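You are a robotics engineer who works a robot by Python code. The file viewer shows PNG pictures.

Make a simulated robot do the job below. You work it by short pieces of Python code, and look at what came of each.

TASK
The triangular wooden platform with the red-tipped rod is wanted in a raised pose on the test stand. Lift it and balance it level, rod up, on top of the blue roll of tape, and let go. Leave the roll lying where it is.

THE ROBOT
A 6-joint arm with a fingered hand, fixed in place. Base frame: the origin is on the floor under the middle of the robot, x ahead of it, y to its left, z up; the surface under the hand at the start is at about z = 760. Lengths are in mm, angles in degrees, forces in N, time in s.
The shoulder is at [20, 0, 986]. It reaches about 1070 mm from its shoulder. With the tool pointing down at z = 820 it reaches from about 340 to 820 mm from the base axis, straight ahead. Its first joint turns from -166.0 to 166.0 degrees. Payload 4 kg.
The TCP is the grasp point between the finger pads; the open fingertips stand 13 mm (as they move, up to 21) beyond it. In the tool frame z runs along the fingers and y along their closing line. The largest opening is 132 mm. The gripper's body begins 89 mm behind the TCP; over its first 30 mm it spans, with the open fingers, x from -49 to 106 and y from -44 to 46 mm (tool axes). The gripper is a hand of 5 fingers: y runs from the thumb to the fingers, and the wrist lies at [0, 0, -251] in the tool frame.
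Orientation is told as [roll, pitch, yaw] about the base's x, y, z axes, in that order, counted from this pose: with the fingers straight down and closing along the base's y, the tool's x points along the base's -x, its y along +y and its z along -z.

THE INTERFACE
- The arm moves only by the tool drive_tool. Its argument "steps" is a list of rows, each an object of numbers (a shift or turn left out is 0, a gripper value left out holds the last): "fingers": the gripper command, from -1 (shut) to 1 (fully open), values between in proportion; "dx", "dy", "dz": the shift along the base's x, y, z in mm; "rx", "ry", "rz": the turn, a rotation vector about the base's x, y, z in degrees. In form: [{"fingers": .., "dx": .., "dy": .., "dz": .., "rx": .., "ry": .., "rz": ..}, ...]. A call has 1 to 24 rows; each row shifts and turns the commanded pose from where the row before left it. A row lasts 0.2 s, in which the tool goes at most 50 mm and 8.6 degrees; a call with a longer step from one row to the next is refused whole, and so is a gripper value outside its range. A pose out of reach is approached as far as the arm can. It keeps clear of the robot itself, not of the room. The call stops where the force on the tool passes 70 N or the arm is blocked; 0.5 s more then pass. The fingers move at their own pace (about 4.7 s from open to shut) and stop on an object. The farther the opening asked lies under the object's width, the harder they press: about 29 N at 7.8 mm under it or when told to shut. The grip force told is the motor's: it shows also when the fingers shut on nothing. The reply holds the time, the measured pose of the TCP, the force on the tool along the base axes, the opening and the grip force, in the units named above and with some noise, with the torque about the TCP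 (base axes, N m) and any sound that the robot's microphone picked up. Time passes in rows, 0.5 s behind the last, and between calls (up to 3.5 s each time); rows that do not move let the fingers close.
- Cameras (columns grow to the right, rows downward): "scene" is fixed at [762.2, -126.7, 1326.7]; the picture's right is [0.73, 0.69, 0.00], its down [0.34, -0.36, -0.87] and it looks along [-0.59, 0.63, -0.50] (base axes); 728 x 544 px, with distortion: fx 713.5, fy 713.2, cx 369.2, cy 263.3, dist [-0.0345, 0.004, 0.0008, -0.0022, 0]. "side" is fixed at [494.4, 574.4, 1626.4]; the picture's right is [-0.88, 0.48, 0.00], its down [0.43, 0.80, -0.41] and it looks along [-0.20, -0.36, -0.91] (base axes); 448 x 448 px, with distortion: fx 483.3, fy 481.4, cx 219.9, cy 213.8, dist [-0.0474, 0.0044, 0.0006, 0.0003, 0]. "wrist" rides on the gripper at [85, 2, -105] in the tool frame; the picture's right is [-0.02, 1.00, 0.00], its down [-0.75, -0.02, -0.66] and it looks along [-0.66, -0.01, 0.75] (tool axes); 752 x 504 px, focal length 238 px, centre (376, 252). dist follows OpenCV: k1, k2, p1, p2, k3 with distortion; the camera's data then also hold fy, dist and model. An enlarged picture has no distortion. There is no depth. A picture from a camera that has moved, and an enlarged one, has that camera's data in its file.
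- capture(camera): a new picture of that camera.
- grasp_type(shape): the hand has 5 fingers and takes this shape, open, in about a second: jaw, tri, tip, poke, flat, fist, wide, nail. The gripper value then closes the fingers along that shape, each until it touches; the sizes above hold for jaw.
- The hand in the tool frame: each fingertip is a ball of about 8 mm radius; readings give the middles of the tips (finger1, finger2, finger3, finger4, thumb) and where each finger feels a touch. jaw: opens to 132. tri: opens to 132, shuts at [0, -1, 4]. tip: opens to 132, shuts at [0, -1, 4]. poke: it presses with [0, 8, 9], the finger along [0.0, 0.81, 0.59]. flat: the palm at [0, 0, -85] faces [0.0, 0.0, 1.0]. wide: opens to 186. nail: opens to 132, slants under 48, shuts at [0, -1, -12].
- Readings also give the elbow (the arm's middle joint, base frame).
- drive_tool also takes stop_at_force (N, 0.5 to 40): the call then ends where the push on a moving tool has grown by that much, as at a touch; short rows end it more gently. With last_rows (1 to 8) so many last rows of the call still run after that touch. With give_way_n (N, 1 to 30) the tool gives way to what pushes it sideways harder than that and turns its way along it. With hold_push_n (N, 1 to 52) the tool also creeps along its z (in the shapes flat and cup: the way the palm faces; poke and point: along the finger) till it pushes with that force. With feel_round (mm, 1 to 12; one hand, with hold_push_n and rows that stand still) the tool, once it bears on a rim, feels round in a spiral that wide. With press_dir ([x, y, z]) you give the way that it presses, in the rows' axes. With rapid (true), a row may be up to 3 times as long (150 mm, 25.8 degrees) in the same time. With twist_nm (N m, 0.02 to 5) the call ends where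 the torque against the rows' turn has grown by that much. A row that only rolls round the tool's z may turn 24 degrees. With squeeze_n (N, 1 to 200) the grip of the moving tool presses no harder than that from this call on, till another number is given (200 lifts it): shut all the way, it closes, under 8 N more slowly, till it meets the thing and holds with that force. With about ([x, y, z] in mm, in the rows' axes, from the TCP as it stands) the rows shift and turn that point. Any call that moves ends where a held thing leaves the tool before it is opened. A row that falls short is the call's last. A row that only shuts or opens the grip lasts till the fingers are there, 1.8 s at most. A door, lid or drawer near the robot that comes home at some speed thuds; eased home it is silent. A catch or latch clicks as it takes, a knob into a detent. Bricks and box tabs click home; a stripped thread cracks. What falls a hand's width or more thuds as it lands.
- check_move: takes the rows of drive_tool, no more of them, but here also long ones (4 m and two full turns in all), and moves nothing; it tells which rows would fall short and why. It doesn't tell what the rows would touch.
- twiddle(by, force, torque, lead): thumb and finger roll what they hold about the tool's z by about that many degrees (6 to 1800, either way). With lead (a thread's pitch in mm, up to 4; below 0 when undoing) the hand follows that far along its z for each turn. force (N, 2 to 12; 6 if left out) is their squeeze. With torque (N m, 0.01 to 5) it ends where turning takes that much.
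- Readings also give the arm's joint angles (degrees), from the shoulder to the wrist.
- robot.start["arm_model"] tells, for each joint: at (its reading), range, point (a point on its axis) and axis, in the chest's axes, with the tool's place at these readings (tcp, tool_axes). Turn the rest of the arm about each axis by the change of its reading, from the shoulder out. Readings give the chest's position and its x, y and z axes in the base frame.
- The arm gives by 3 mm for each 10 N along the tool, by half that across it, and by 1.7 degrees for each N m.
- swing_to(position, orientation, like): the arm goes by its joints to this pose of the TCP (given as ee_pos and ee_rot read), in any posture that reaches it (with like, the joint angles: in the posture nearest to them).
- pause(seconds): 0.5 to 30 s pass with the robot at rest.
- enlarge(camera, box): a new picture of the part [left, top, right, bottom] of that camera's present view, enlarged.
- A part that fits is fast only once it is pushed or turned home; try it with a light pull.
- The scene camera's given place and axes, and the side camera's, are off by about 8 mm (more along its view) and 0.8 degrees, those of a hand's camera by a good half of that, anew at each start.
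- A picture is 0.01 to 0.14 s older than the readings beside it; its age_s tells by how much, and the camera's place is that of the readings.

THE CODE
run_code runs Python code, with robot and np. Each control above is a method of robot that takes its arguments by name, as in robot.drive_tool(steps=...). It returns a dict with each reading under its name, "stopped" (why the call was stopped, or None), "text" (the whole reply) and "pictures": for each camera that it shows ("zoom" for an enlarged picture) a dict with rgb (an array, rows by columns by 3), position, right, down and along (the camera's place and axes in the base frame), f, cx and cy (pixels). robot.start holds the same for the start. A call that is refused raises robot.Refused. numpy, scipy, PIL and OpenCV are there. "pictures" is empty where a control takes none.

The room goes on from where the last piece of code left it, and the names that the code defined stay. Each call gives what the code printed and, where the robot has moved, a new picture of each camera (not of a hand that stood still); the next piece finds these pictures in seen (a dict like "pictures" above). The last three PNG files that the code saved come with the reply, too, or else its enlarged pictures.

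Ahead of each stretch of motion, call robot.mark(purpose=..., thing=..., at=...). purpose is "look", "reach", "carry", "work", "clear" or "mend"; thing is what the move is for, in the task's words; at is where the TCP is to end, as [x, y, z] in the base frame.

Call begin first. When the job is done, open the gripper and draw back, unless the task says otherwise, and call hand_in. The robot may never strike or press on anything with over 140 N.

Request:
begin()

```text
The code runs in /workdir/runs/start0.
t: 0.0
ee_pos: [454.7, 305.4, 1031.6]
ee_rot: [0.0, 0.0, 0.0]
force: [-0.3, 0.4, 0.2]
wrist_torque: [0.01, 0.0, 0.02]
gripper_width: 132.0
grip_force: 0.2
shape: jaw
fingertips: [[34.8, 74.6, 4.8], [11.6, 74.3, 5.2], [-11.9, 74.1, 4.9], [-36.2, 73.4, 4.6], [-0.2, -76.5, 2.6]]
joint angles: [-35.0, 19.6, 0.0, 95.9, 0.0, 64.5, -55.0]
elbow: [178.2, 110.9, 1401.6]
chest position: [0.1, 0.2, 985.3]
chest axes: [[1.0, 0.0, 0.0], [0.0, 1.0, 0.0], [0.0, 0.0, 1.0]]
at 0 s; pictures: scene, wrist, side
```

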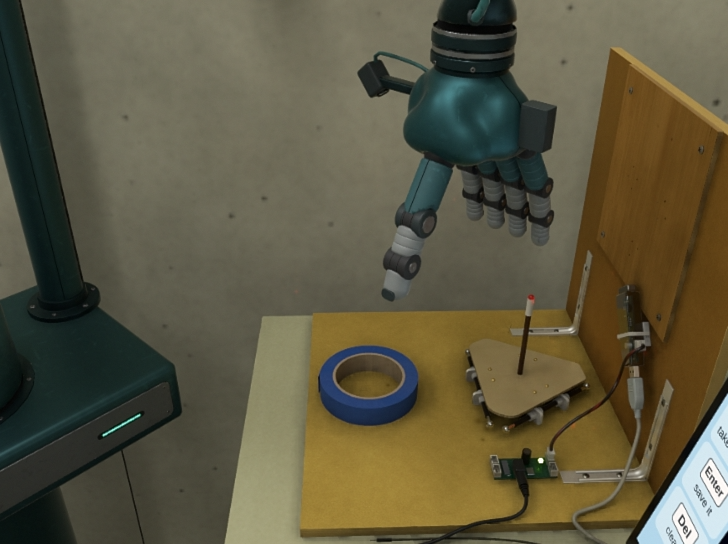

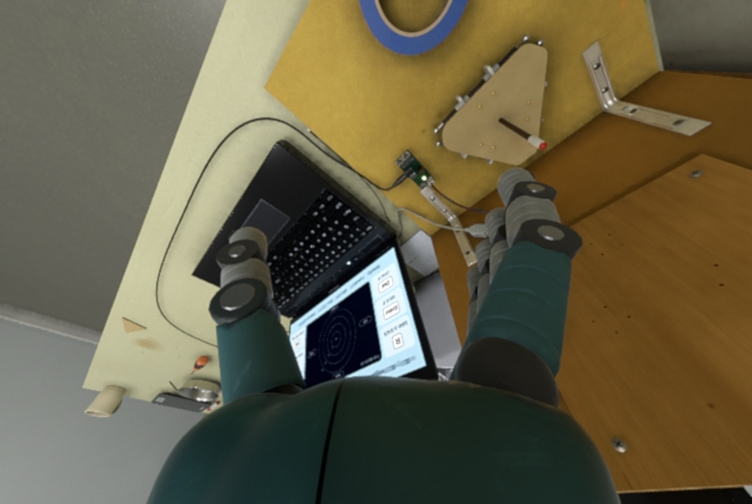

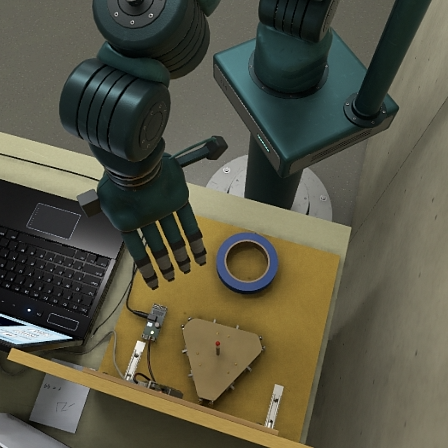

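```python
print(robot.start.keys())
for k,v in robot.start.items():
    if k not in('pictures','text'): print(k,v)
for c,p in robot.start['pictures'].items():
    print(c,{k:v for k,v in p.items() if k!='rgb'})
from PIL import Image
Z={}
Z['s1']=robot.enlarge(camera='scene',box=[450,280,620,440])['pictures']['zoom']
Z['d1']=robot.enlarge(camera='side',box=[165,300,280,415])['pictures']['zoom']
Z['w1']=robot.enlarge(camera='wrist',box=[420,20,580,180])['pictures']['zoom']
for k,p in Z.items():
    print(k,p['rgb'].shape,{kk:v for kk,v in p.items() if kk!='rgb'})
    Image.fromarray(p['rgb']).save(k+'.png')
```

```text
dict_keys(['stopped', 'text', 't', 'ee_pos', 'ee_rot', 'force', 'wrist_torque', 'gripper_width', 'grip_force', 'shape', 'fingertips', 'joint angles', 'elbow', 'chest position', 'chest axes', 'pictures', 'arm_model'])
stopped None
t 0.0
ee_pos [454.7, 305.4, 1031.6]
ee_rot [0.0, 0.0, 0.0]
force [-0.3, 0.4, 0.2]
wrist_torque [0.01, 0.0, 0.02]
gripper_width 132.0
grip_force 0.2
shape jaw
fingertips [[34.8, 74.6, 4.8], [11.6, 74.3, 5.2], [-11.9, 74.1, 4.9], [-36.2, 73.4, 4.6], [-0.2, -76.5, 2.6]]
joint angles [-35.0, 19.6, 0.0, 95.9, 0.0, 64.5, -55.0]
elbow [178.2, 110.9, 1401.6]
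chest position [0.1, 0.2, 985.3]
chest axes [[1.0, 0.0, 0.0], [0.0, 1.0, 0.0], [0.0, 0.0, 1.0]]
arm_model {'at': [-35.02, 19.61, 0.0, 95.89, -0.03, 64.5, -54.96], 'range': [[-164.0, 164.0], [-84.0, 118.0], [0.0, 0.0], [2.0, 147.0], [-84.0, 84.0], [-115.0, 115.0], [-172.0, 172.0]], 'point': [[20.0, 0.0, -176.1], [20.0, 0.0, 0.0], [57.5, 26.3, 128.5], [176.1, 109.4, 414.8], [392.3, 260.8, 333.6], [454.4, 304.4, 297.4], [454.4, 304.4, 227.4]], 'axis': [[0.0, 0.0, -1.0], [-0.5738, 0.819, 0.0], [0.0, 0.0, 0.0], [-0.5738, 0.819, 0.0], [-0.3527, -0.2471, -0.9025], [-0.5742, 0.8187, 0.0002], [-0.0001, 0.0002, -1.0]], 'slides': [False, False, False, False, False, False, False], 'tcp': [454.4, 304.5, 46.0], 'tool_axes': [[-1.0, 0.0, 0.0001], [0.0, 1.0, 0.0002], [-0.0001, 0.0002, -1.0]]}
scene {'position': array([ 762.2, -126.7, 1326.7]), 'right': array([0.7278, 0.6858, 0.    ]), 'down': array([ 0.3426, -0.3635, -0.8663]), 'along': array([-0.5941,  0.6305, -0.4995]), 'f': 713.5, 'cx': 369.2, 'cy': 263.3, 'fy': 713.2, 'dist': array([-0.0345,  0.004 ,  0.0008, -0.0022,  0.    ]), 'model': 'radial', 'age_s': 0.048}
wrist {'position': array([ 370.2,  306.3, 1138.1]), 'right': array([ 0.0215,  0.9998, -0.    ]), 'down': array([ 0.7523, -0.0161,  0.6586]), 'along': array([ 0.6584, -0.0141, -0.7526]), 'f': 237.5, 'cx': 376.0, 'cy': 252.0, 'age_s': 0.036}
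side {'position': array([ 494.4,  574.4, 1626.4]), 'right': array([-0.8799,  0.4752,  0.    ]), 'down': array([ 0.4324,  0.8006, -0.4148]), 'along': array([-0.1971, -0.365 , -0.9099]), 'f': 483.3, 'cx': 219.9, 'cy': 213.8, 'fy': 481.4, 'dist': array([-0.0474,  0.0044,  0.0006,  0.0003,  0.    ]), 'model': 'radial', 'age_s': 0.045}
s1 (543, 728, 3) {'position': array([ 762.2, -126.7, 1326.7]), 'right': array([0.7278, 0.6858, 0.    ]), 'down': array([ 0.3426, -0.3635, -0.8663]), 'along': array([-0.5941,  0.6305, -0.4995]), 'f': 2400.9, 'cx': -197.8, 'cy': -56.4, 'age_s': 0.048}
d1 (448, 448, 3) {'position': array([ 494.4,  574.4, 1626.4]), 'right': array([-0.8799,  0.4752,  0.    ]), 'down': array([ 0.4324,  0.8006, -0.4148]), 'along': array([-0.1971, -0.365 , -0.9099]), 'f': 1850.6, 'cx': 214.1, 'cy': -332.0, 'age_s': 0.045}
w1 (504, 752, 3) {'position': array([ 370.2,  306.3, 1138.1]), 'right': array([ 0.0215,  0.9998, -0.    ]), 'down': array([ 0.7523, -0.0161,  0.6586]), 'along': array([ 0.6584, -0.0141, -0.7526]), 'f': 748.3, 'cx': -14.6, 'cy': 730.8, 'age_s': 0.036}
at 0 s; pictures: s1.png, d1.png, w1.png
```

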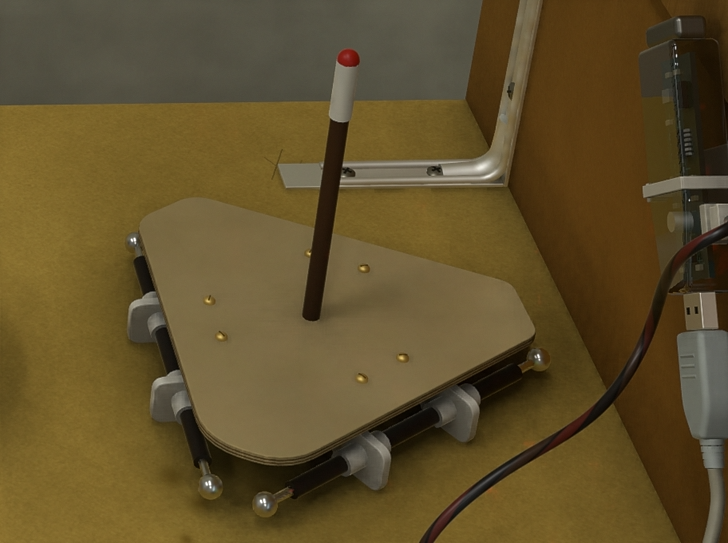

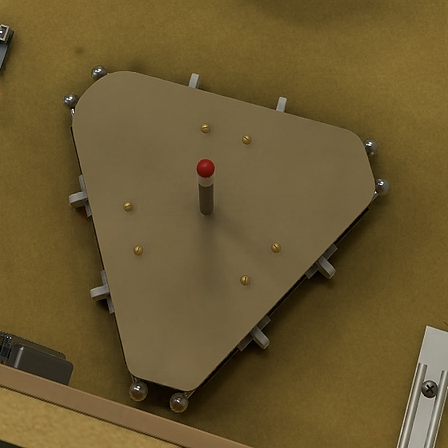

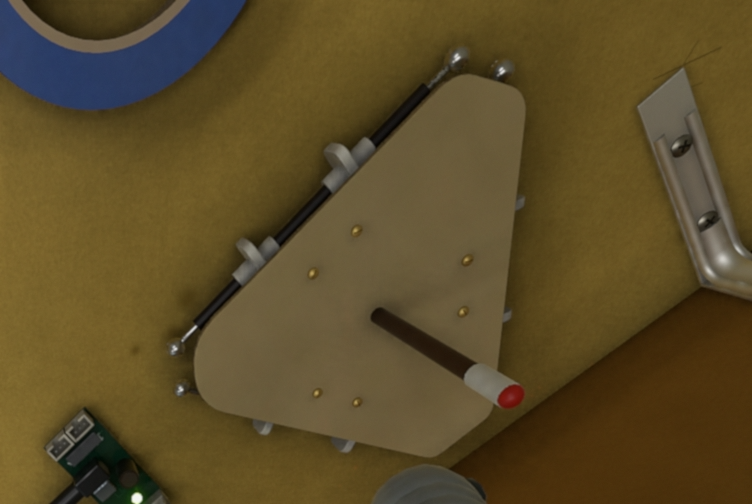

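```python
Z['s2']=robot.enlarge(camera='scene',box=[300,325,440,440])['pictures']['zoom']
Z['d2']=robot.enlarge(camera='side',box=[205,220,290,305])['pictures']['zoom']
Z['w2']=robot.enlarge(camera='wrist',box=[340,0,490,100])['pictures']['zoom']
for k in ['s2','d2','w2']:
    p=Z[k]
    print(k,p['rgb'].shape,{kk:v for kk,v in p.items() if kk in('f','cx','cy')})
    Image.fromarray(p['rgb']).save(k+'.png')
```

```text
s2 (543, 728, 3) {'f': 3354.9, 'cx': 359.6, 'cy': -290.5}
d2 (448, 448, 3) {'f': 2530.6, 'cx': 79.1, 'cy': -32.5}
w2 (504, 752, 3) {'f': 1190.9, 'cx': 180.5, 'cy': 1263.4}
at 0 s; pictures: s2.png, d2.png, w2.png
```

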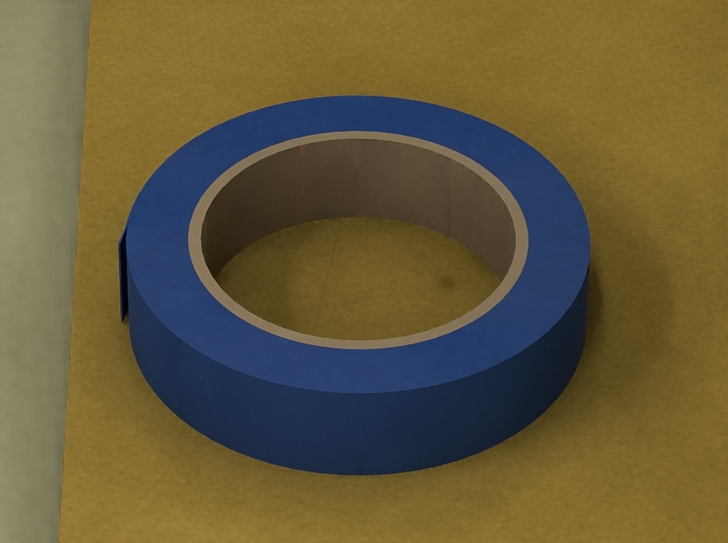

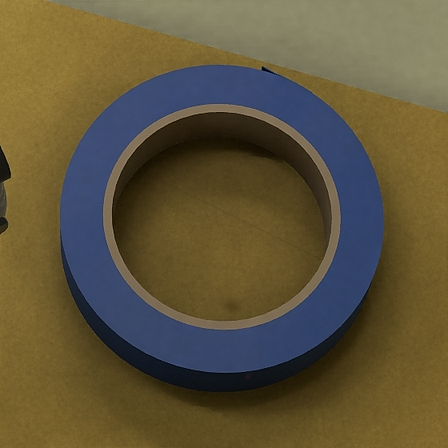

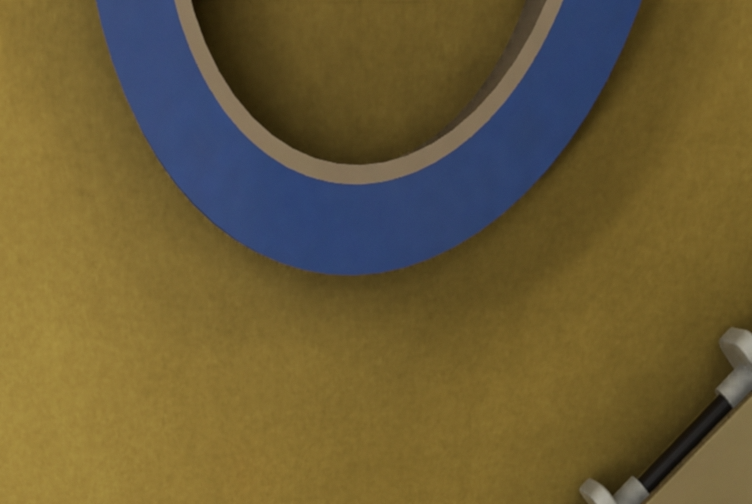

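```python
import cv2
from scipy.optimize import least_squares
from scipy.spatial.transform import Rotation as Rot
def ray(p,uv):
    if 'dist' in p:
        K=np.array([[p['f'],0,p['cx']],[0,p.get('fy',p['f']),p['cy']],[0,0,1]])
        x,y=cv2.undistortPoints(np.array([[uv]],float),K,np.array(p['dist']))[0,0]
    else:
        x=(uv[0]-p['cx'])/p['f']; y=(uv[1]-p['cy'])/p.get('fy',p['f'])
    d=np.array(p['along'])+x*np.array(p['right'])+y*np.array(p['down'])
    return np.array(p['position'],float),d/np.linalg.norm(d)
def proj(p,P):
    P=np.atleast_2d(P)-np.array(p['position'])
    z=P@p['along']; x=P@p['right']/z; y=P@p['down']/z
    if 'dist' in p:
        k1,k2,p1,p2,k3=p['dist']; r=x*x+y*y; s=1+k1*r+k2*r*r+k3*r**3
        x,y=x*s+2*p1*x*y+p2*(r+2*x*x), y*s+p1*(r+2*y*y)+2*p2*x*y
    return np.stack([p['cx']+p['f']*x,p['cy']+p.get('fy',p['f'])*y],1)
def tri(obs):
    A=np.zeros((3,3));b=np.zeros(3);R=[]
    for p,uv in obs:
        o,d=ray(p,uv);M=np.eye(3)-np.outer(d,d);A+=M;b+=M@o;R.append((o,M))
    X=np.linalg.solve(A,b)
    return X,[round(float(np.linalg.norm(M@(X-o))),1) for o,M in R]
def onz(p,uv,z):
    o,d=ray(p,uv);return o+d*(z-o[2])/d[2]
pts={'tip':[(348,59),(205.5,168),(510,395.5)],'base':[(312,316),(207,209),(378,315)],
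'A':[(209,299),(247,139),(357,230)],'B':[(221,336),(205,128),(313,273)],'C':[(362,378),(128,206),(317,393)],
'D':[(403,357),(138,250),(357,402)],'E':[(364,268),(245,280),(463,311)],'F':[(309,253),(276,247),(467,260)],
'b1':[(210,486),(99,73),(176,348)],'b2':[(265,503),(71,101),(181,389)],'b3':[(134,241),(371,147),(457,58)]}
np.set_printoptions(precision=1,suppress=True)
for k,v in pts.items():
    o=[(Z['s1'],v[0]),(Z['d1'],v[1]),(Z['w1'],v[2])]
    print(k,*tri(o),'sd',*tri(o[:2]),'sw',*tri([o[0],o[2]]),'dw',*tri(o[1:]))
```

```text
tip [443.2 465.6 906.2] [3.0, 3.5, 5.2] sd [441.8 468.7 907.5] [1.1, 1.1] sw [445.2 460.1 910.6] [3.0, 3.0] dw [443.4 465.6 900. ] [3.6, 3.6]
base [443.3 466.  802.7] [1.6, 3.6, 4.4] sd [441.5 468.7 802.1] [1.0, 1.0] sw [445.4 460.9 807.7] [1.4, 1.4] dw [443.6 466.1 797.5] [3.6, 3.6]
A [413.7 448.1 804.2] [1.4, 3.6, 4.6] sd [411.6 450.8 803.4] [0.5, 0.5] sw [416.2 442.5 810.2] [0.8, 0.8] dw [414.  448.3 798. ] [3.7, 3.7]
B [427.6 435.2 803.7] [1.1, 3.5, 4.3] sd [425.6 437.8 802.7] [0.6, 0.6] sw [429.8 430.4 808.9] [0.7, 0.7] dw [427.9 435.3 798.6] [3.6, 3.6]
C [472.9 449.  803.3] [1.7, 3.6, 4.0] sd [471.4 451.6 802.6] [1.4, 1.4] sw [474.8 445.2 807.1] [1.5, 1.5] dw [473.  448.7 799.6] [3.5, 3.5]
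D [477.3 467.3 803.3] [1.9, 3.3, 4.0] sd [475.9 469.9 803.1] [1.4, 1.4] sw [479.  463.4 807.1] [1.8, 1.8] dw [477.4 467.1 799.1] [3.3, 3.3]
E [442.8 499.6 803.5] [2.1, 3.3, 4.6] sd [441.2 502.2 803.8] [0.9, 0.9] sw [444.8 493.8 808.9] [1.9, 1.9] dw [443.  499.9 797.4] [3.4, 3.4]
F [424.6 493.8 803.8] [1.8, 3.5, 4.8] sd [422.6 496.5 803.7] [0.4, 0.4] sw [426.9 487.3 810.2] [1.3, 1.3] dw [425.  494.4 797.4] [3.6, 3.6]
b1 [457.2 388.5 787.6] [0.3, 3.5, 3.5] sd [455.2 390.5 785.6] [1.0, 1.0] sw [459.2 385.7 790.9] [0.1, 0.1] dw [457.2 388.4 786.9] [3.5, 3.5]
b2 [474.3 393.6 787.6] [0.9, 3.8, 3.6] sd [472.4 395.9 785.7] [1.4, 1.4] sw [476.2 390.7 790.9] [0.6, 0.6] dw [474.1 393.3 786.5] [3.7, 3.7]
b3 [365.1 474.5 788.5] [2.4, 3.9, 5.5] sd [362.2 477.3 788. ] [0.5, 0.5] sw [369.1 465.8 798. ] [0.1, 0.1] dw [365.2 475.6 779.5] [3.9, 3.9]
at 0 s; pictures: none, as the robot has not moved
```

```python
Z['s3']=robot.enlarge(camera='scene',box=[350,150,570,315])['pictures']['zoom']
Z['d3']=robot.enlarge(camera='side',box=[115,200,225,310])['pictures']['zoom']
def Rtool(rpy):
    return Rot.from_euler('xyz',rpy,degrees=True).as_matrix()@np.diag([-1,1,-1.])
def tipsW(r):
    return np.array(r['ee_pos'])+np.array(r['fingertips'])@Rtool(r['ee_rot']).T
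T0=tipsW(robot.start);print(T0)
for k in ['s3','d3']:
    p=Z[k];im=p['rgb'].copy()
    uv=proj(p,T0);print(uv)
    sc=2
    im=cv2.resize(im,None,fx=sc,fy=sc,interpolation=cv2.INTER_CUBIC)
    for (u,v),X in zip(uv,T0):
        r=8*p['f']/((X-p['position'])@p['along'])
        cv2.circle(im,(int(u*sc),int(v*sc)),int(r*sc),(255,0,0),1)
    Image.fromarray(im).save(k+'.png')
Image.fromarray(cv2.resize(robot.start['pictures']['side']['rgb'],None,fx=2.5,fy=2.5,interpolation=cv2.INTER_CUBIC)).save('side.png')
```

```text
[[ 419.9  380.  1026.8]
 [ 443.1  379.7 1026.4]
 [ 466.6  379.5 1026.7]
 [ 490.9  378.8 1027. ]
 [ 454.9  228.9 1029. ]]
[[406.2 228.3]
 [472.5 255. ]
 [542.9 280.9]
 [618.1 309.5]
 [149.9 470.9]]
[[343.5 244.5]
 [278.9 276.7]
 [212.5 309.5]
 [142.1 342.5]
 [ 53.2 -76.2]]
at 0 s; pictures: s3.png, d3.png, side.png
```

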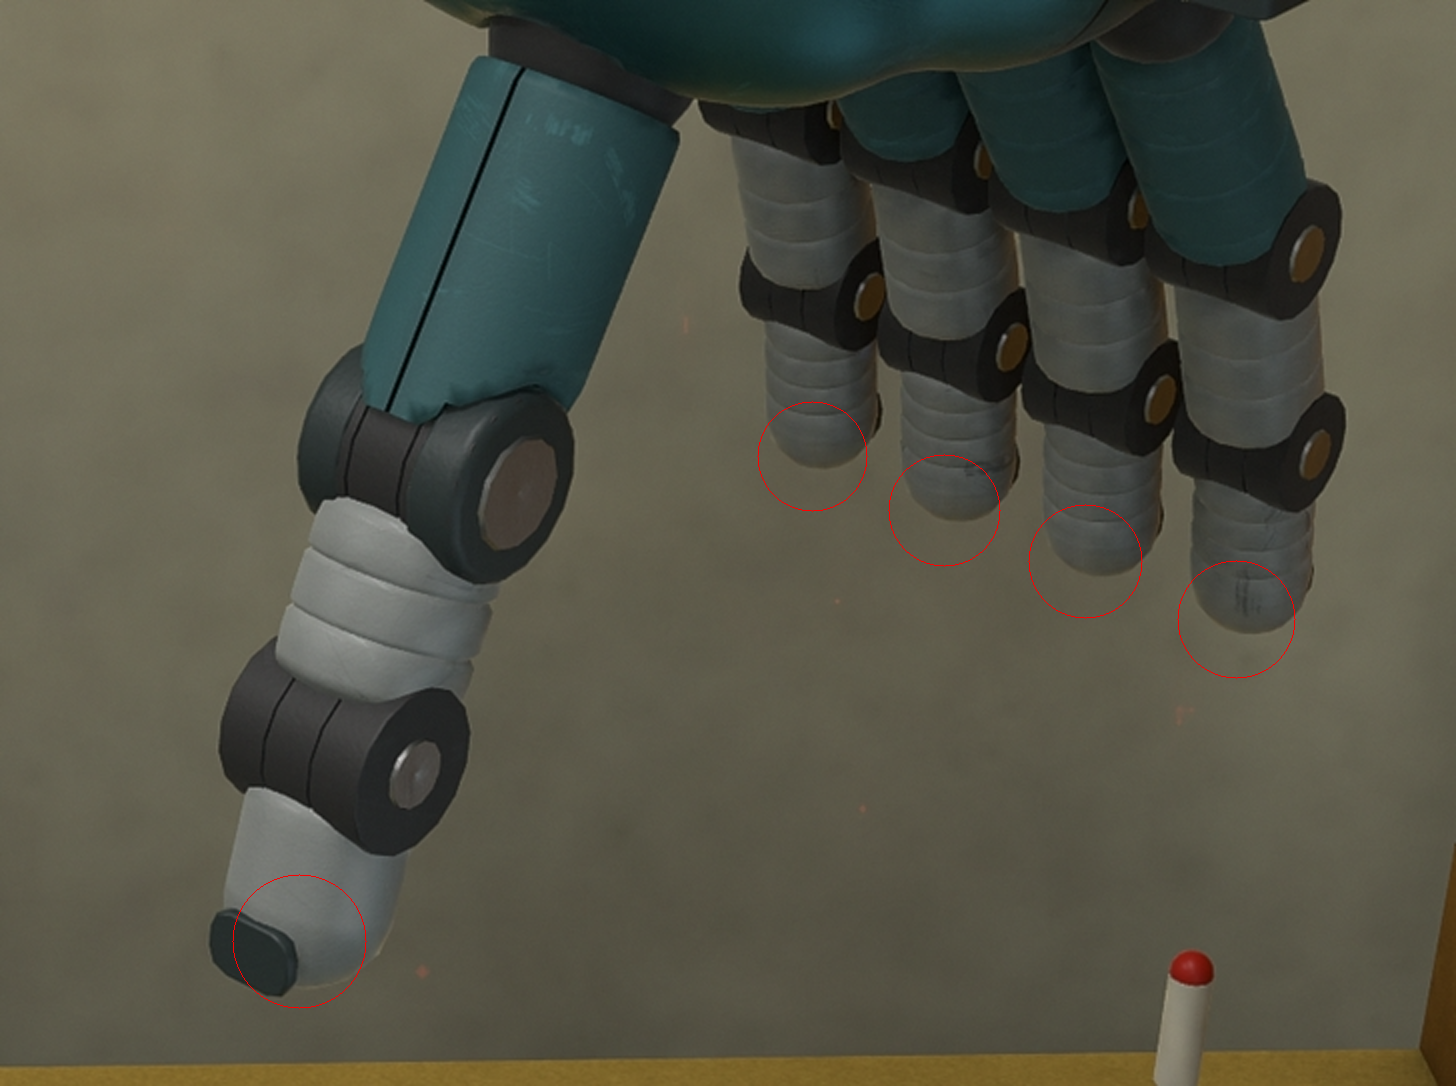

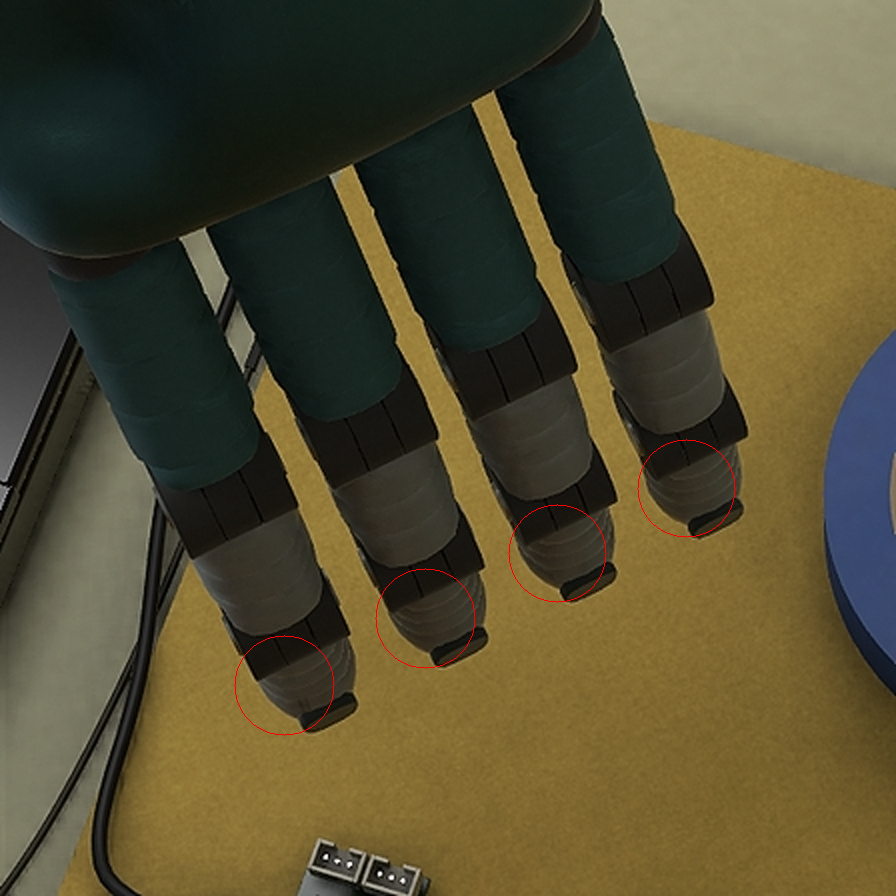

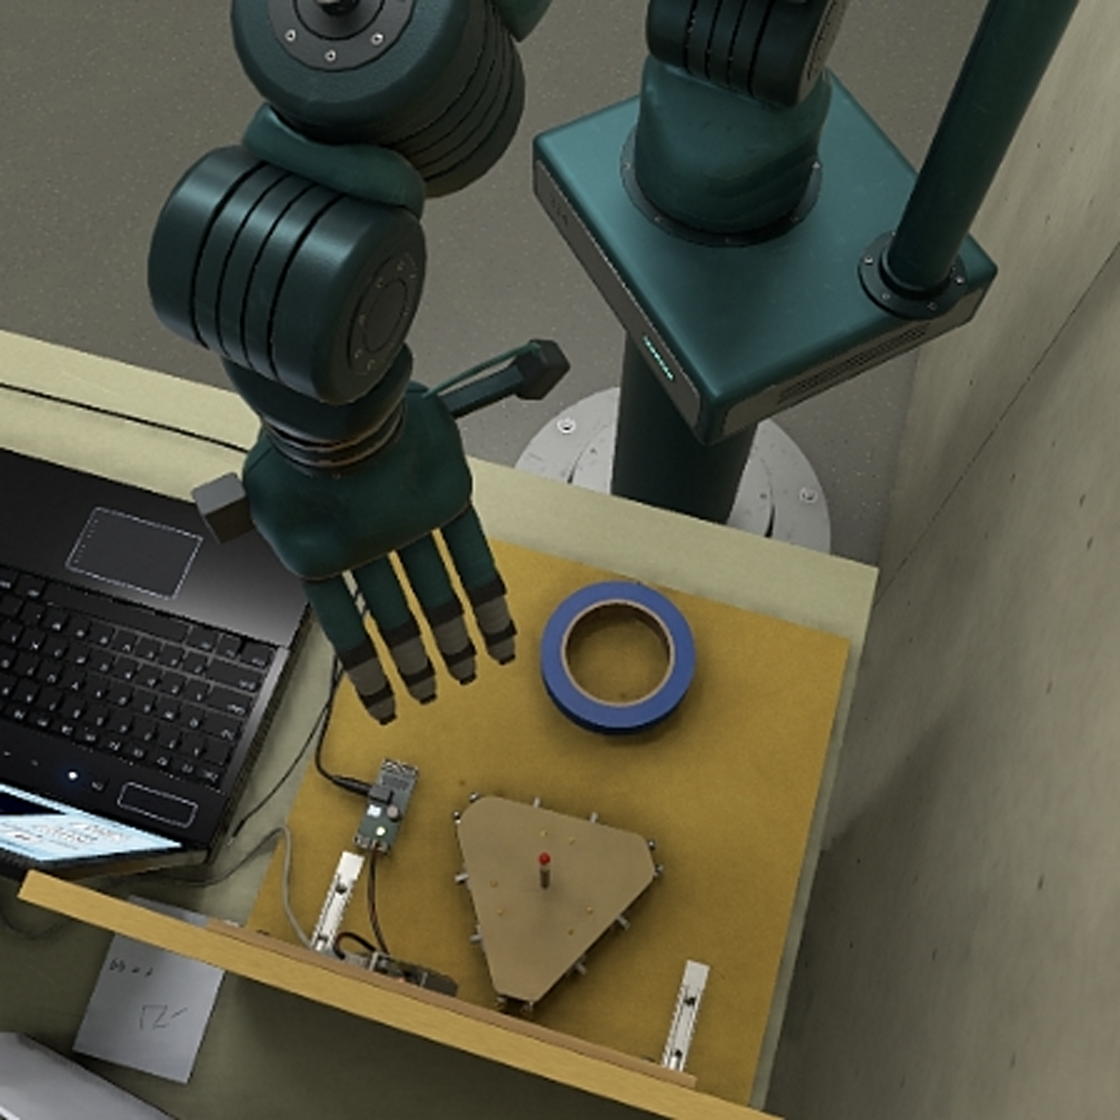

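```python
Z['s4']=robot.enlarge(camera='scene',box=[470,270,728,530])['pictures']['zoom']
Z['d4']=robot.enlarge(camera='side',box=[90,240,310,448])['pictures']['zoom']
Z['w4']=robot.enlarge(camera='wrist',box=[370,20,752,290])['pictures']['zoom']
for k in ['s4','d4','w4']:
    p=Z[k]
    Image.fromarray(cv2.resize(p['rgb'],None,fx=2,fy=2,interpolation=cv2.INTER_CUBIC)).save(k+'.png')
```

```text
at 0 s; pictures: s4.png, d4.png, w4.png
```

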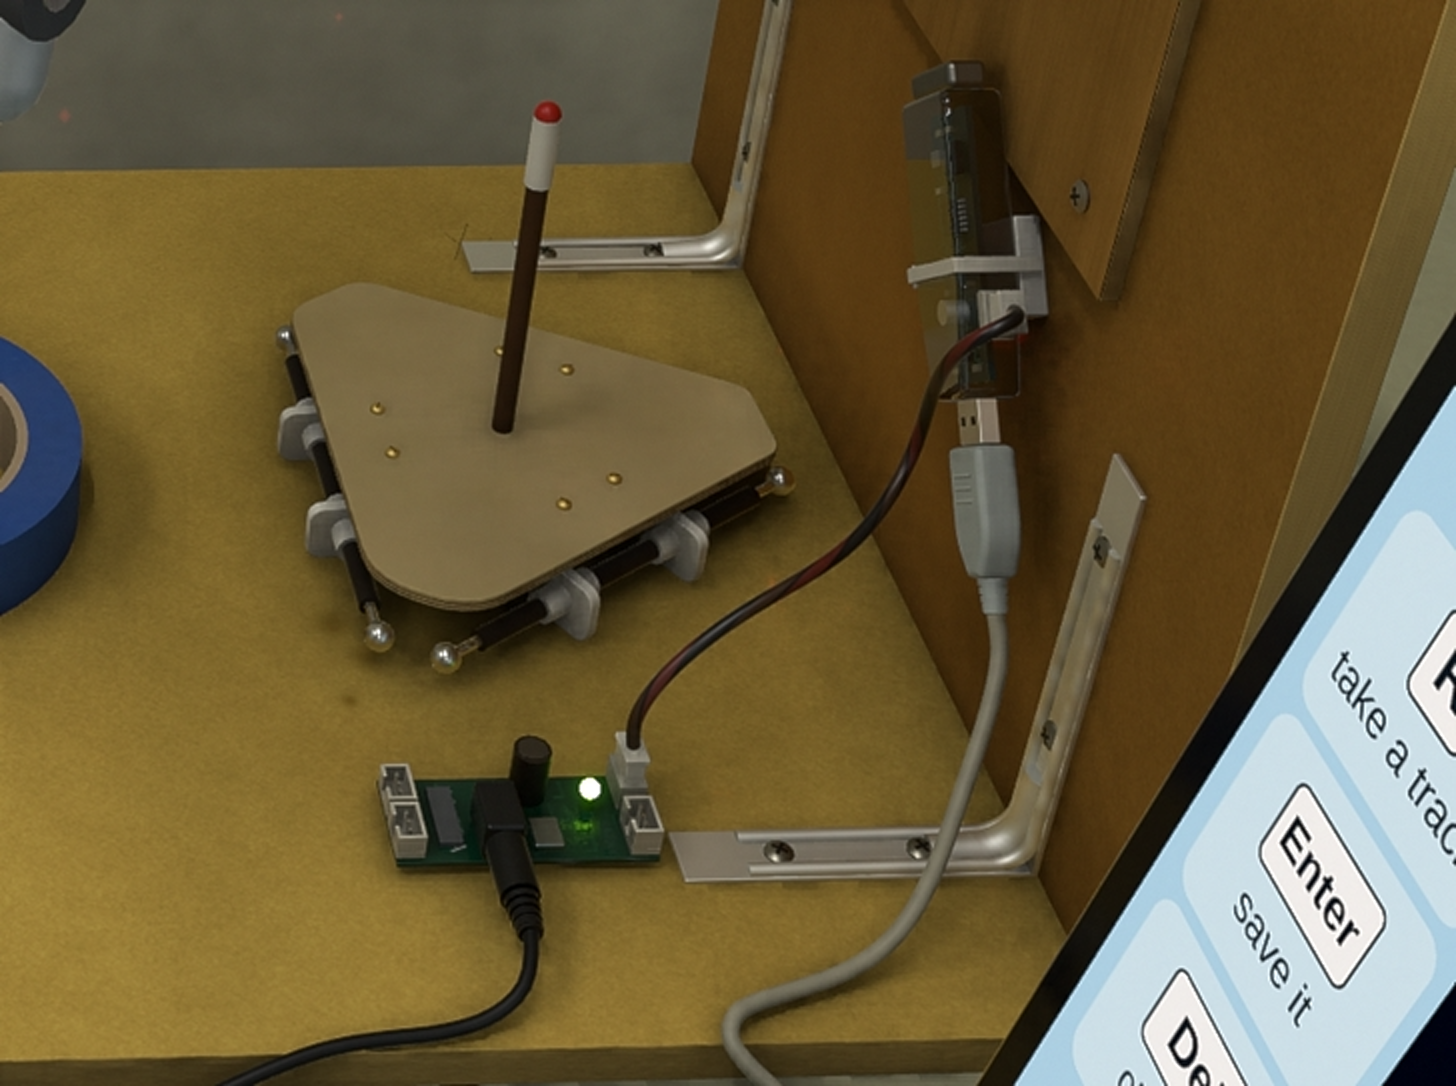

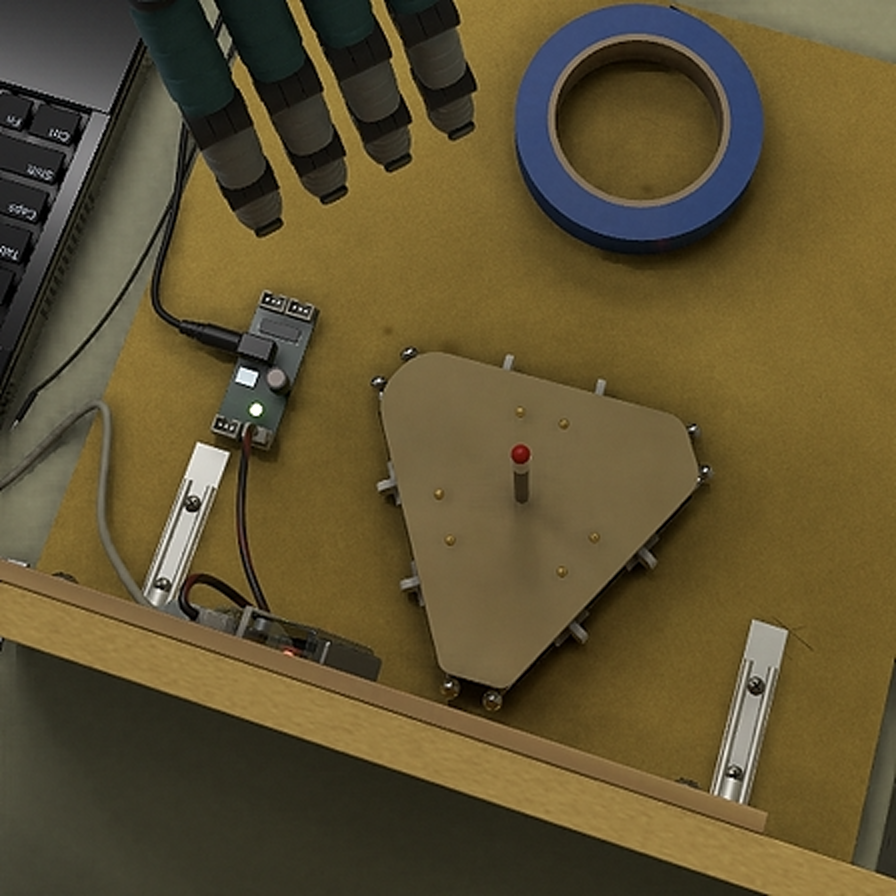

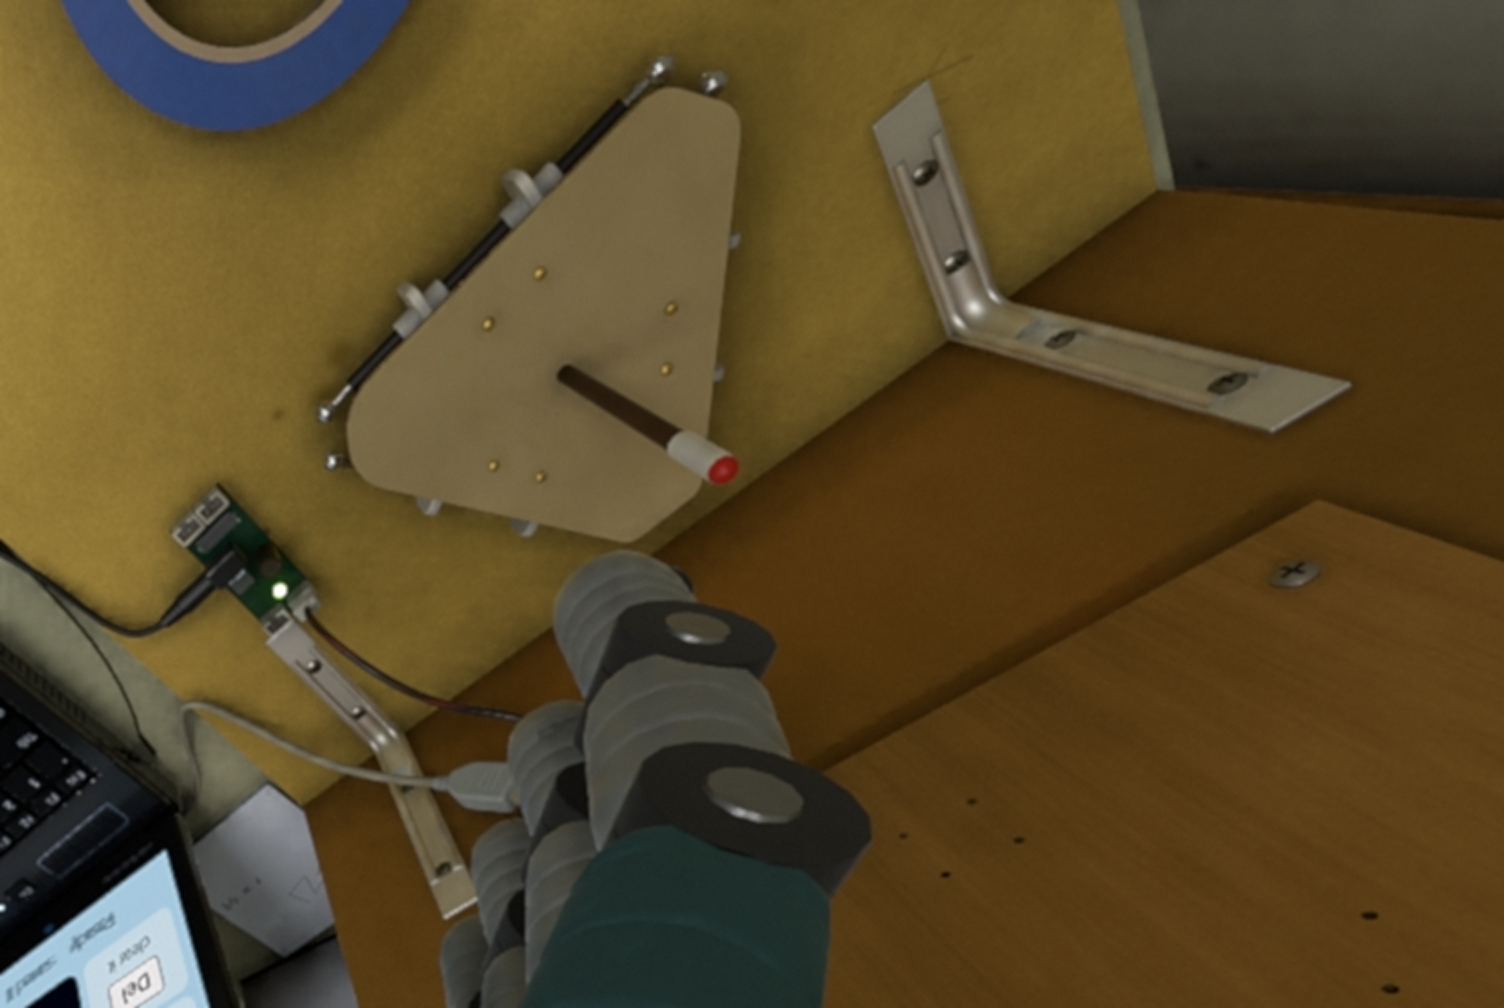

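```python
S=robot.start['pictures']
Z['s0']=S['scene'];Z['d0']=S['side'];Z['w0']=S['wrist']
OBS={k:[('s1',v[0]),('d1',v[1]),('w1',v[2])] for k,v in pts.items()}
h=lambda u,v:(u/2,v/2)
OBS['led']=[('s4',h(590,789)),('d4',h(256,409)),('w4',h(280,590))]
OBS['spot']=[('s4',h(349,700)),('d4',h(388,330)),('w4',h(278,414))]
OBS['sc1']=[('s4',h(548,252)),('d4',h(756,685)),('w4',h(924,172))]
OBS['sc2']=[('s4',h(653,250)),('d4',h(734,773)),('w4',h(956,261))]
OBS['sc3']=[('s4',h(779,851)),('d4',h(192,503)),('w4',h(313,665))]
OBS['sc4']=[('s4',h(921,848)),('d4',h(163,585)),('w4',h(358,711))]
OBS['k1']=[('s4',h(462,241)),('d4',h(788,630)),('w4',h(928,81))]
OBS['k2']=[('s4',h(471,271)),('d4',h(753,619)),('w4',h(874,126))]
OBS['k3']=[('s4',h(686,881)),('d4',h(198,442))]
OBS['corner']=[('s4',h(692,163)),('w4',h(1158,190))]
OBS['spot2']=[('s2',(447,283)),('d2',(232,306))]
OBS['bc']=[('s0',(313,313)),('d0',(849/2.5,640/2.5))]
OBS['tc']=[('s0',(262,317)),('d0',(878/2.5,568/2.5))]
OBS['bc2']=[('s0',(301,529)),('w0',(265,87))]
nom=np.array([[35,74,5],[12,74,5],[-12,74,5],[-35,74,5],[0,-76,3]],float)
TW=np.array([454.55,305,1031.6])+nom@Rtool([0,0,0]).T
KN=[('s3',h(*uv),TW[i]) for i,uv in enumerate([(822,413),(958,464),(1101,517),(1251,573),(308,915)])]+[('d3',h(*uv),TW[i]) for i,uv in enumerate([(693,482),(565,545),(435,610),(305,675)])]
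def corr(p,c):
    q=dict(p);R=Rot.from_rotvec(np.radians(c[3:6])).as_matrix()
    q['position']=np.array(p['position'])+c[:3]
    for a in('right','down','along'):q[a]=R@np.array(p[a])
    return q
names=list(OBS)
X0=np.array([tri([(Z[k],uv) for k,uv in OBS[n]])[0] for n in names])
ci={'s':0,'d':1,'w':2}
def res(x):
    C=x[:18].reshape(3,6);X=x[18:].reshape(-1,3);r=[]
    cams={k:corr(Z[k],C[ci[k[0]]]) for k in Z}
    for n,P in zip(names,X):
        for k,uv in OBS[n]:
            r+=list((proj(cams[k],P)[0]-uv)/1.0)
    for k,uv,P in KN: r+=list((proj(cams[k],P)[0]-uv)/5)
    r+=list((C/np.array([[5,5,5,.5,.5,.5]]*2+[[3,3,3,.3,.3,.3]])).ravel())
    g=lambda n:X[names.index(n)]
    zb=[g(n)[2] for n in('spot','spot2','bc','bc2','corner')]
    r+=list((np.array(zb)-np.mean(zb))/0.7)
    return np.array(r)
sol=least_squares(res,np.r_[np.zeros(18),X0.ravel()],loss='soft_l1')
C=sol.x[:18].reshape(3,6);X=sol.x[18:].reshape(-1,3)
np.set_printoptions(precision=2,suppress=True)
print(C,np.sqrt(np.mean(sol.fun**2)))
for n,P in zip(names,X):print(n,P)
cam={k:corr(Z[k],C[ci[k[0]]]) for k in Z}
for k,uv,P in KN: print(k,proj(cam[k],P)[0]-uv)
```

```text
[[-9.99  5.1  -9.35  0.01 -0.41 -0.2 ]
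 [ 0.53  2.42  7.24  0.01 -0.03  0.46]
 [-5.92  2.23  4.99 -0.11  0.06  0.02]] 0.4373091779206477
tip [441.61 468.35 900.86]
base [441.7  468.73 796.4 ]
A [411.79 450.57 797.77]
B [425.92 437.47 797.4 ]
C [471.81 451.49 797.4 ]
D [476.09 470.14 797.38]
E [440.92 502.87 797.2 ]
F [422.53 496.99 797.37]
b1 [456.2  390.02 781.73]
b2 [473.42 395.25 781.96]
b3 [362.46 477.16 781.89]
led [525.21 380.53 782.  ]
spot [458.98 374.07 771.81]
sc1 [390.08 577.91 773.86]
sc2 [414.53 602.35 774.25]
sc3 [566.03 401.97 773.8 ]
sc4 [590.71 426.86 773.66]
k1 [367.13 565.67 773.48]
k2 [377.64 555.13 772.68]
k3 [553.84 379.28 772.44]
corner [396.27 659.55 771.54]
spot2 [325.21 371.06 771.92]
bc [151.99 413.29 771.76]
tc [ 93.59 371.32 758.9 ]
bc2 [403.14 163.04 771.51]
s3 [-0.61  0.12]
s3 [-0.63  0.05]
s3 [1.92 1.24]
s3 [1.06 0.97]
s3 [-0.4  -6.36]
d3 [ 1.3  -0.39]
d3 [ 2.22 -0.45]
d3 [0.44 0.34]
d3 [0.52 0.21]
at 0 s; pictures: none, as the robot has not moved
```

```python
# roll: cardboard core outer edge (top), by colour, in scene & side
def core_edge(k):
    im=Z[k]['rgb'].astype(float)
    blue=((im[...,2]-im[...,0])>15).astype(np.uint8)
    blue=cv2.morphologyEx(blue,cv2.MORPH_OPEN,np.ones((3,3)))
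    cs,hi=cv2.findContours(blue,cv2.RETR_CCOMP,cv2.CHAIN_APPROX_NONE)
    cs=sorted(cs,key=cv2.contourArea)[::-1]
    return cs[0][:,0].astype(float),cs[1][:,0].astype(float)
E={k:core_edge(k) for k in('s2','d2')}
def rr(x):
    r=[]
    for k in E:
        P=np.array([onz(cam[k],uv,x[2]) for uv in E[k][1][::6]])
        r+=list(np.hypot(P[:,0]-x[0],P[:,1]-x[1])-x[3])
    return r
s=least_squares(rr,[310,355,800,40]);print(s.x,np.std(s.fun));roll=s.x
for k,uv in[('s2',(357,95)),('s2',(358,393)),('s2',(127,245)),('s2',(591,245)),('d2',(222,65)),('d2',(384,218)),('d2',(60,218)),('d2',(222,373))]:
    P=onz(cam[k],uv,roll[2]);print(k,P,np.hypot(*(P[:2]-roll[:2])))
print('bottom',np.hypot(*(onz(cam['s2'],(358,475),772)[:2]-roll[:2])), 'inner',np.hypot(*(onz(cam['s2'],(202,240),roll[2])[:2]-roll[:2])))
# back board
for n,uv in[('foot1',h(692,163)),('foot2',h(1066,927))]:print(n,onz(cam['s4'],uv,772))
a=onz(cam['s4'],h(692,163),772);b=onz(cam['s4'],h(1066,927),772)
t=(b-a)/np.linalg.norm(b-a);nrm=np.array([-t[1],t[0],0]);print(t,nrm)
rod=np.array([441.6,468.4,796.5])
print('rod to wall',(a-rod)@nrm)
print('panel screw',tri([(cam['s0'],(604,236)),(cam['w4'],h(1294,573))]))
P=tri([(cam['s0'],(630,65)),(cam['d4'],h(767,815))]);print('panel top corner',P,(P[0]-rod)@nrm)
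P=tri([(cam['s4'],h(905,103)),(cam['d4'],h(380,657))]);print('box corner',P,(P[0]-rod)@nrm,(P[0]-rod)@t)
P=tri([(cam['s4'],h(910,272)),(cam['d4'],h(248,607))]);print('tie',P,(P[0]-rod)@nrm,(P[0]-rod)@t)
# plate outline
for uv in[(78,100),(95,78),(125,71),(350,128),(365,143),(375,180),(368,203),(200,385),(183,391),(140,381),(129,368),(74,125)]:
    P=onz(cam['d1'],uv,796.5);print(uv,P-rod,np.hypot(*(P-rod)[:2]))
Z['s5']=robot.enlarge(camera='scene',box=[480,365,600,440])['pictures']['zoom']
Z['s6']=robot.enlarge(camera='scene',box=[470,285,590,380])['pictures']['zoom']
for k in('s5','s6'):
    cam[k]=corr(Z[k],C[0]);Image.fromarray(cv2.resize(Z[k]['rgb'],None,fx=2,fy=2,interpolation=cv2.INTER_CUBIC)).save(k+'.png');print(Z[k]['f'])
```

```text
[317.43 346.57 797.41  41.5 ] 0.11264169289071851
s2 [278.85 387.5  797.41] 56.2523959151468
s2 [356.08 305.4  797.41] 56.46178719071973
s2 [279.64 305.43 797.41] 55.86019809346511
s2 [360.99 382.56 797.41] 56.506059280512325
d2 [289.79 297.78 797.41] 56.07304568164946
d2 [268.11 374.23 797.41] 56.54767768943888
d2 [367.58 321.52 797.41] 56.05401395220686
d2 [344.8  396.01 797.41] 56.512209228088835
bottom 55.9861780741434 inner 37.74038199139058
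foot1 [396.96 658.06 772.  ]
foot2 [626.71 429.17 772.  ]
[ 0.71 -0.71  0.  ] [0.71 0.71 0.  ]
rod to wall 102.8532720664627
panel screw (array([457.61, 593.8 , 934.26]), [0.8, 0.8])
panel top corner (array([ 446.  ,  603.58, 1127.14]), [0.6, 0.6]) 98.869745692971
box corner (array([517.8 , 509.04, 918.97]), [0.1, 0.1]) 82.57066085926903 25.293164185509465
tie (array([547.95, 468.56, 901.88]), [4.9, 4.9]) 75.17430896284644 75.22234157877968
(78, 100) [ 29.03 -68.8    0.  ] 74.67897640580698
(95, 78) [ 17.9  -74.07   0.  ] 76.20164171538669
(125, 71) [  4.5  -70.55   0.  ] 70.6936016110985
(350, 128) [-72.81  -0.79   0.  ] 72.81854773602734
(365, 143) [-75.45   8.06   0.  ] 75.88068378128516
(375, 180) [-71.35  24.07   0.  ] 75.30180578234533
(368, 203) [-63.7   31.18   0.  ] 70.9254077513099
(200, 385) [36.25 62.73  0.  ] 72.44476905384995
(183, 391) [43.69 61.46  0.  ] 75.40444968219698
(140, 381) [57.93 49.45  0.  ] 76.16683491977422
(129, 368) [59.72 42.67  0.  ] 73.3968920834042
(74, 125) [ 35.51 -59.68   0.  ] 69.44240686329356
4272.5
4054.2
at 0 s; pictures: s5.png, s6.png
```

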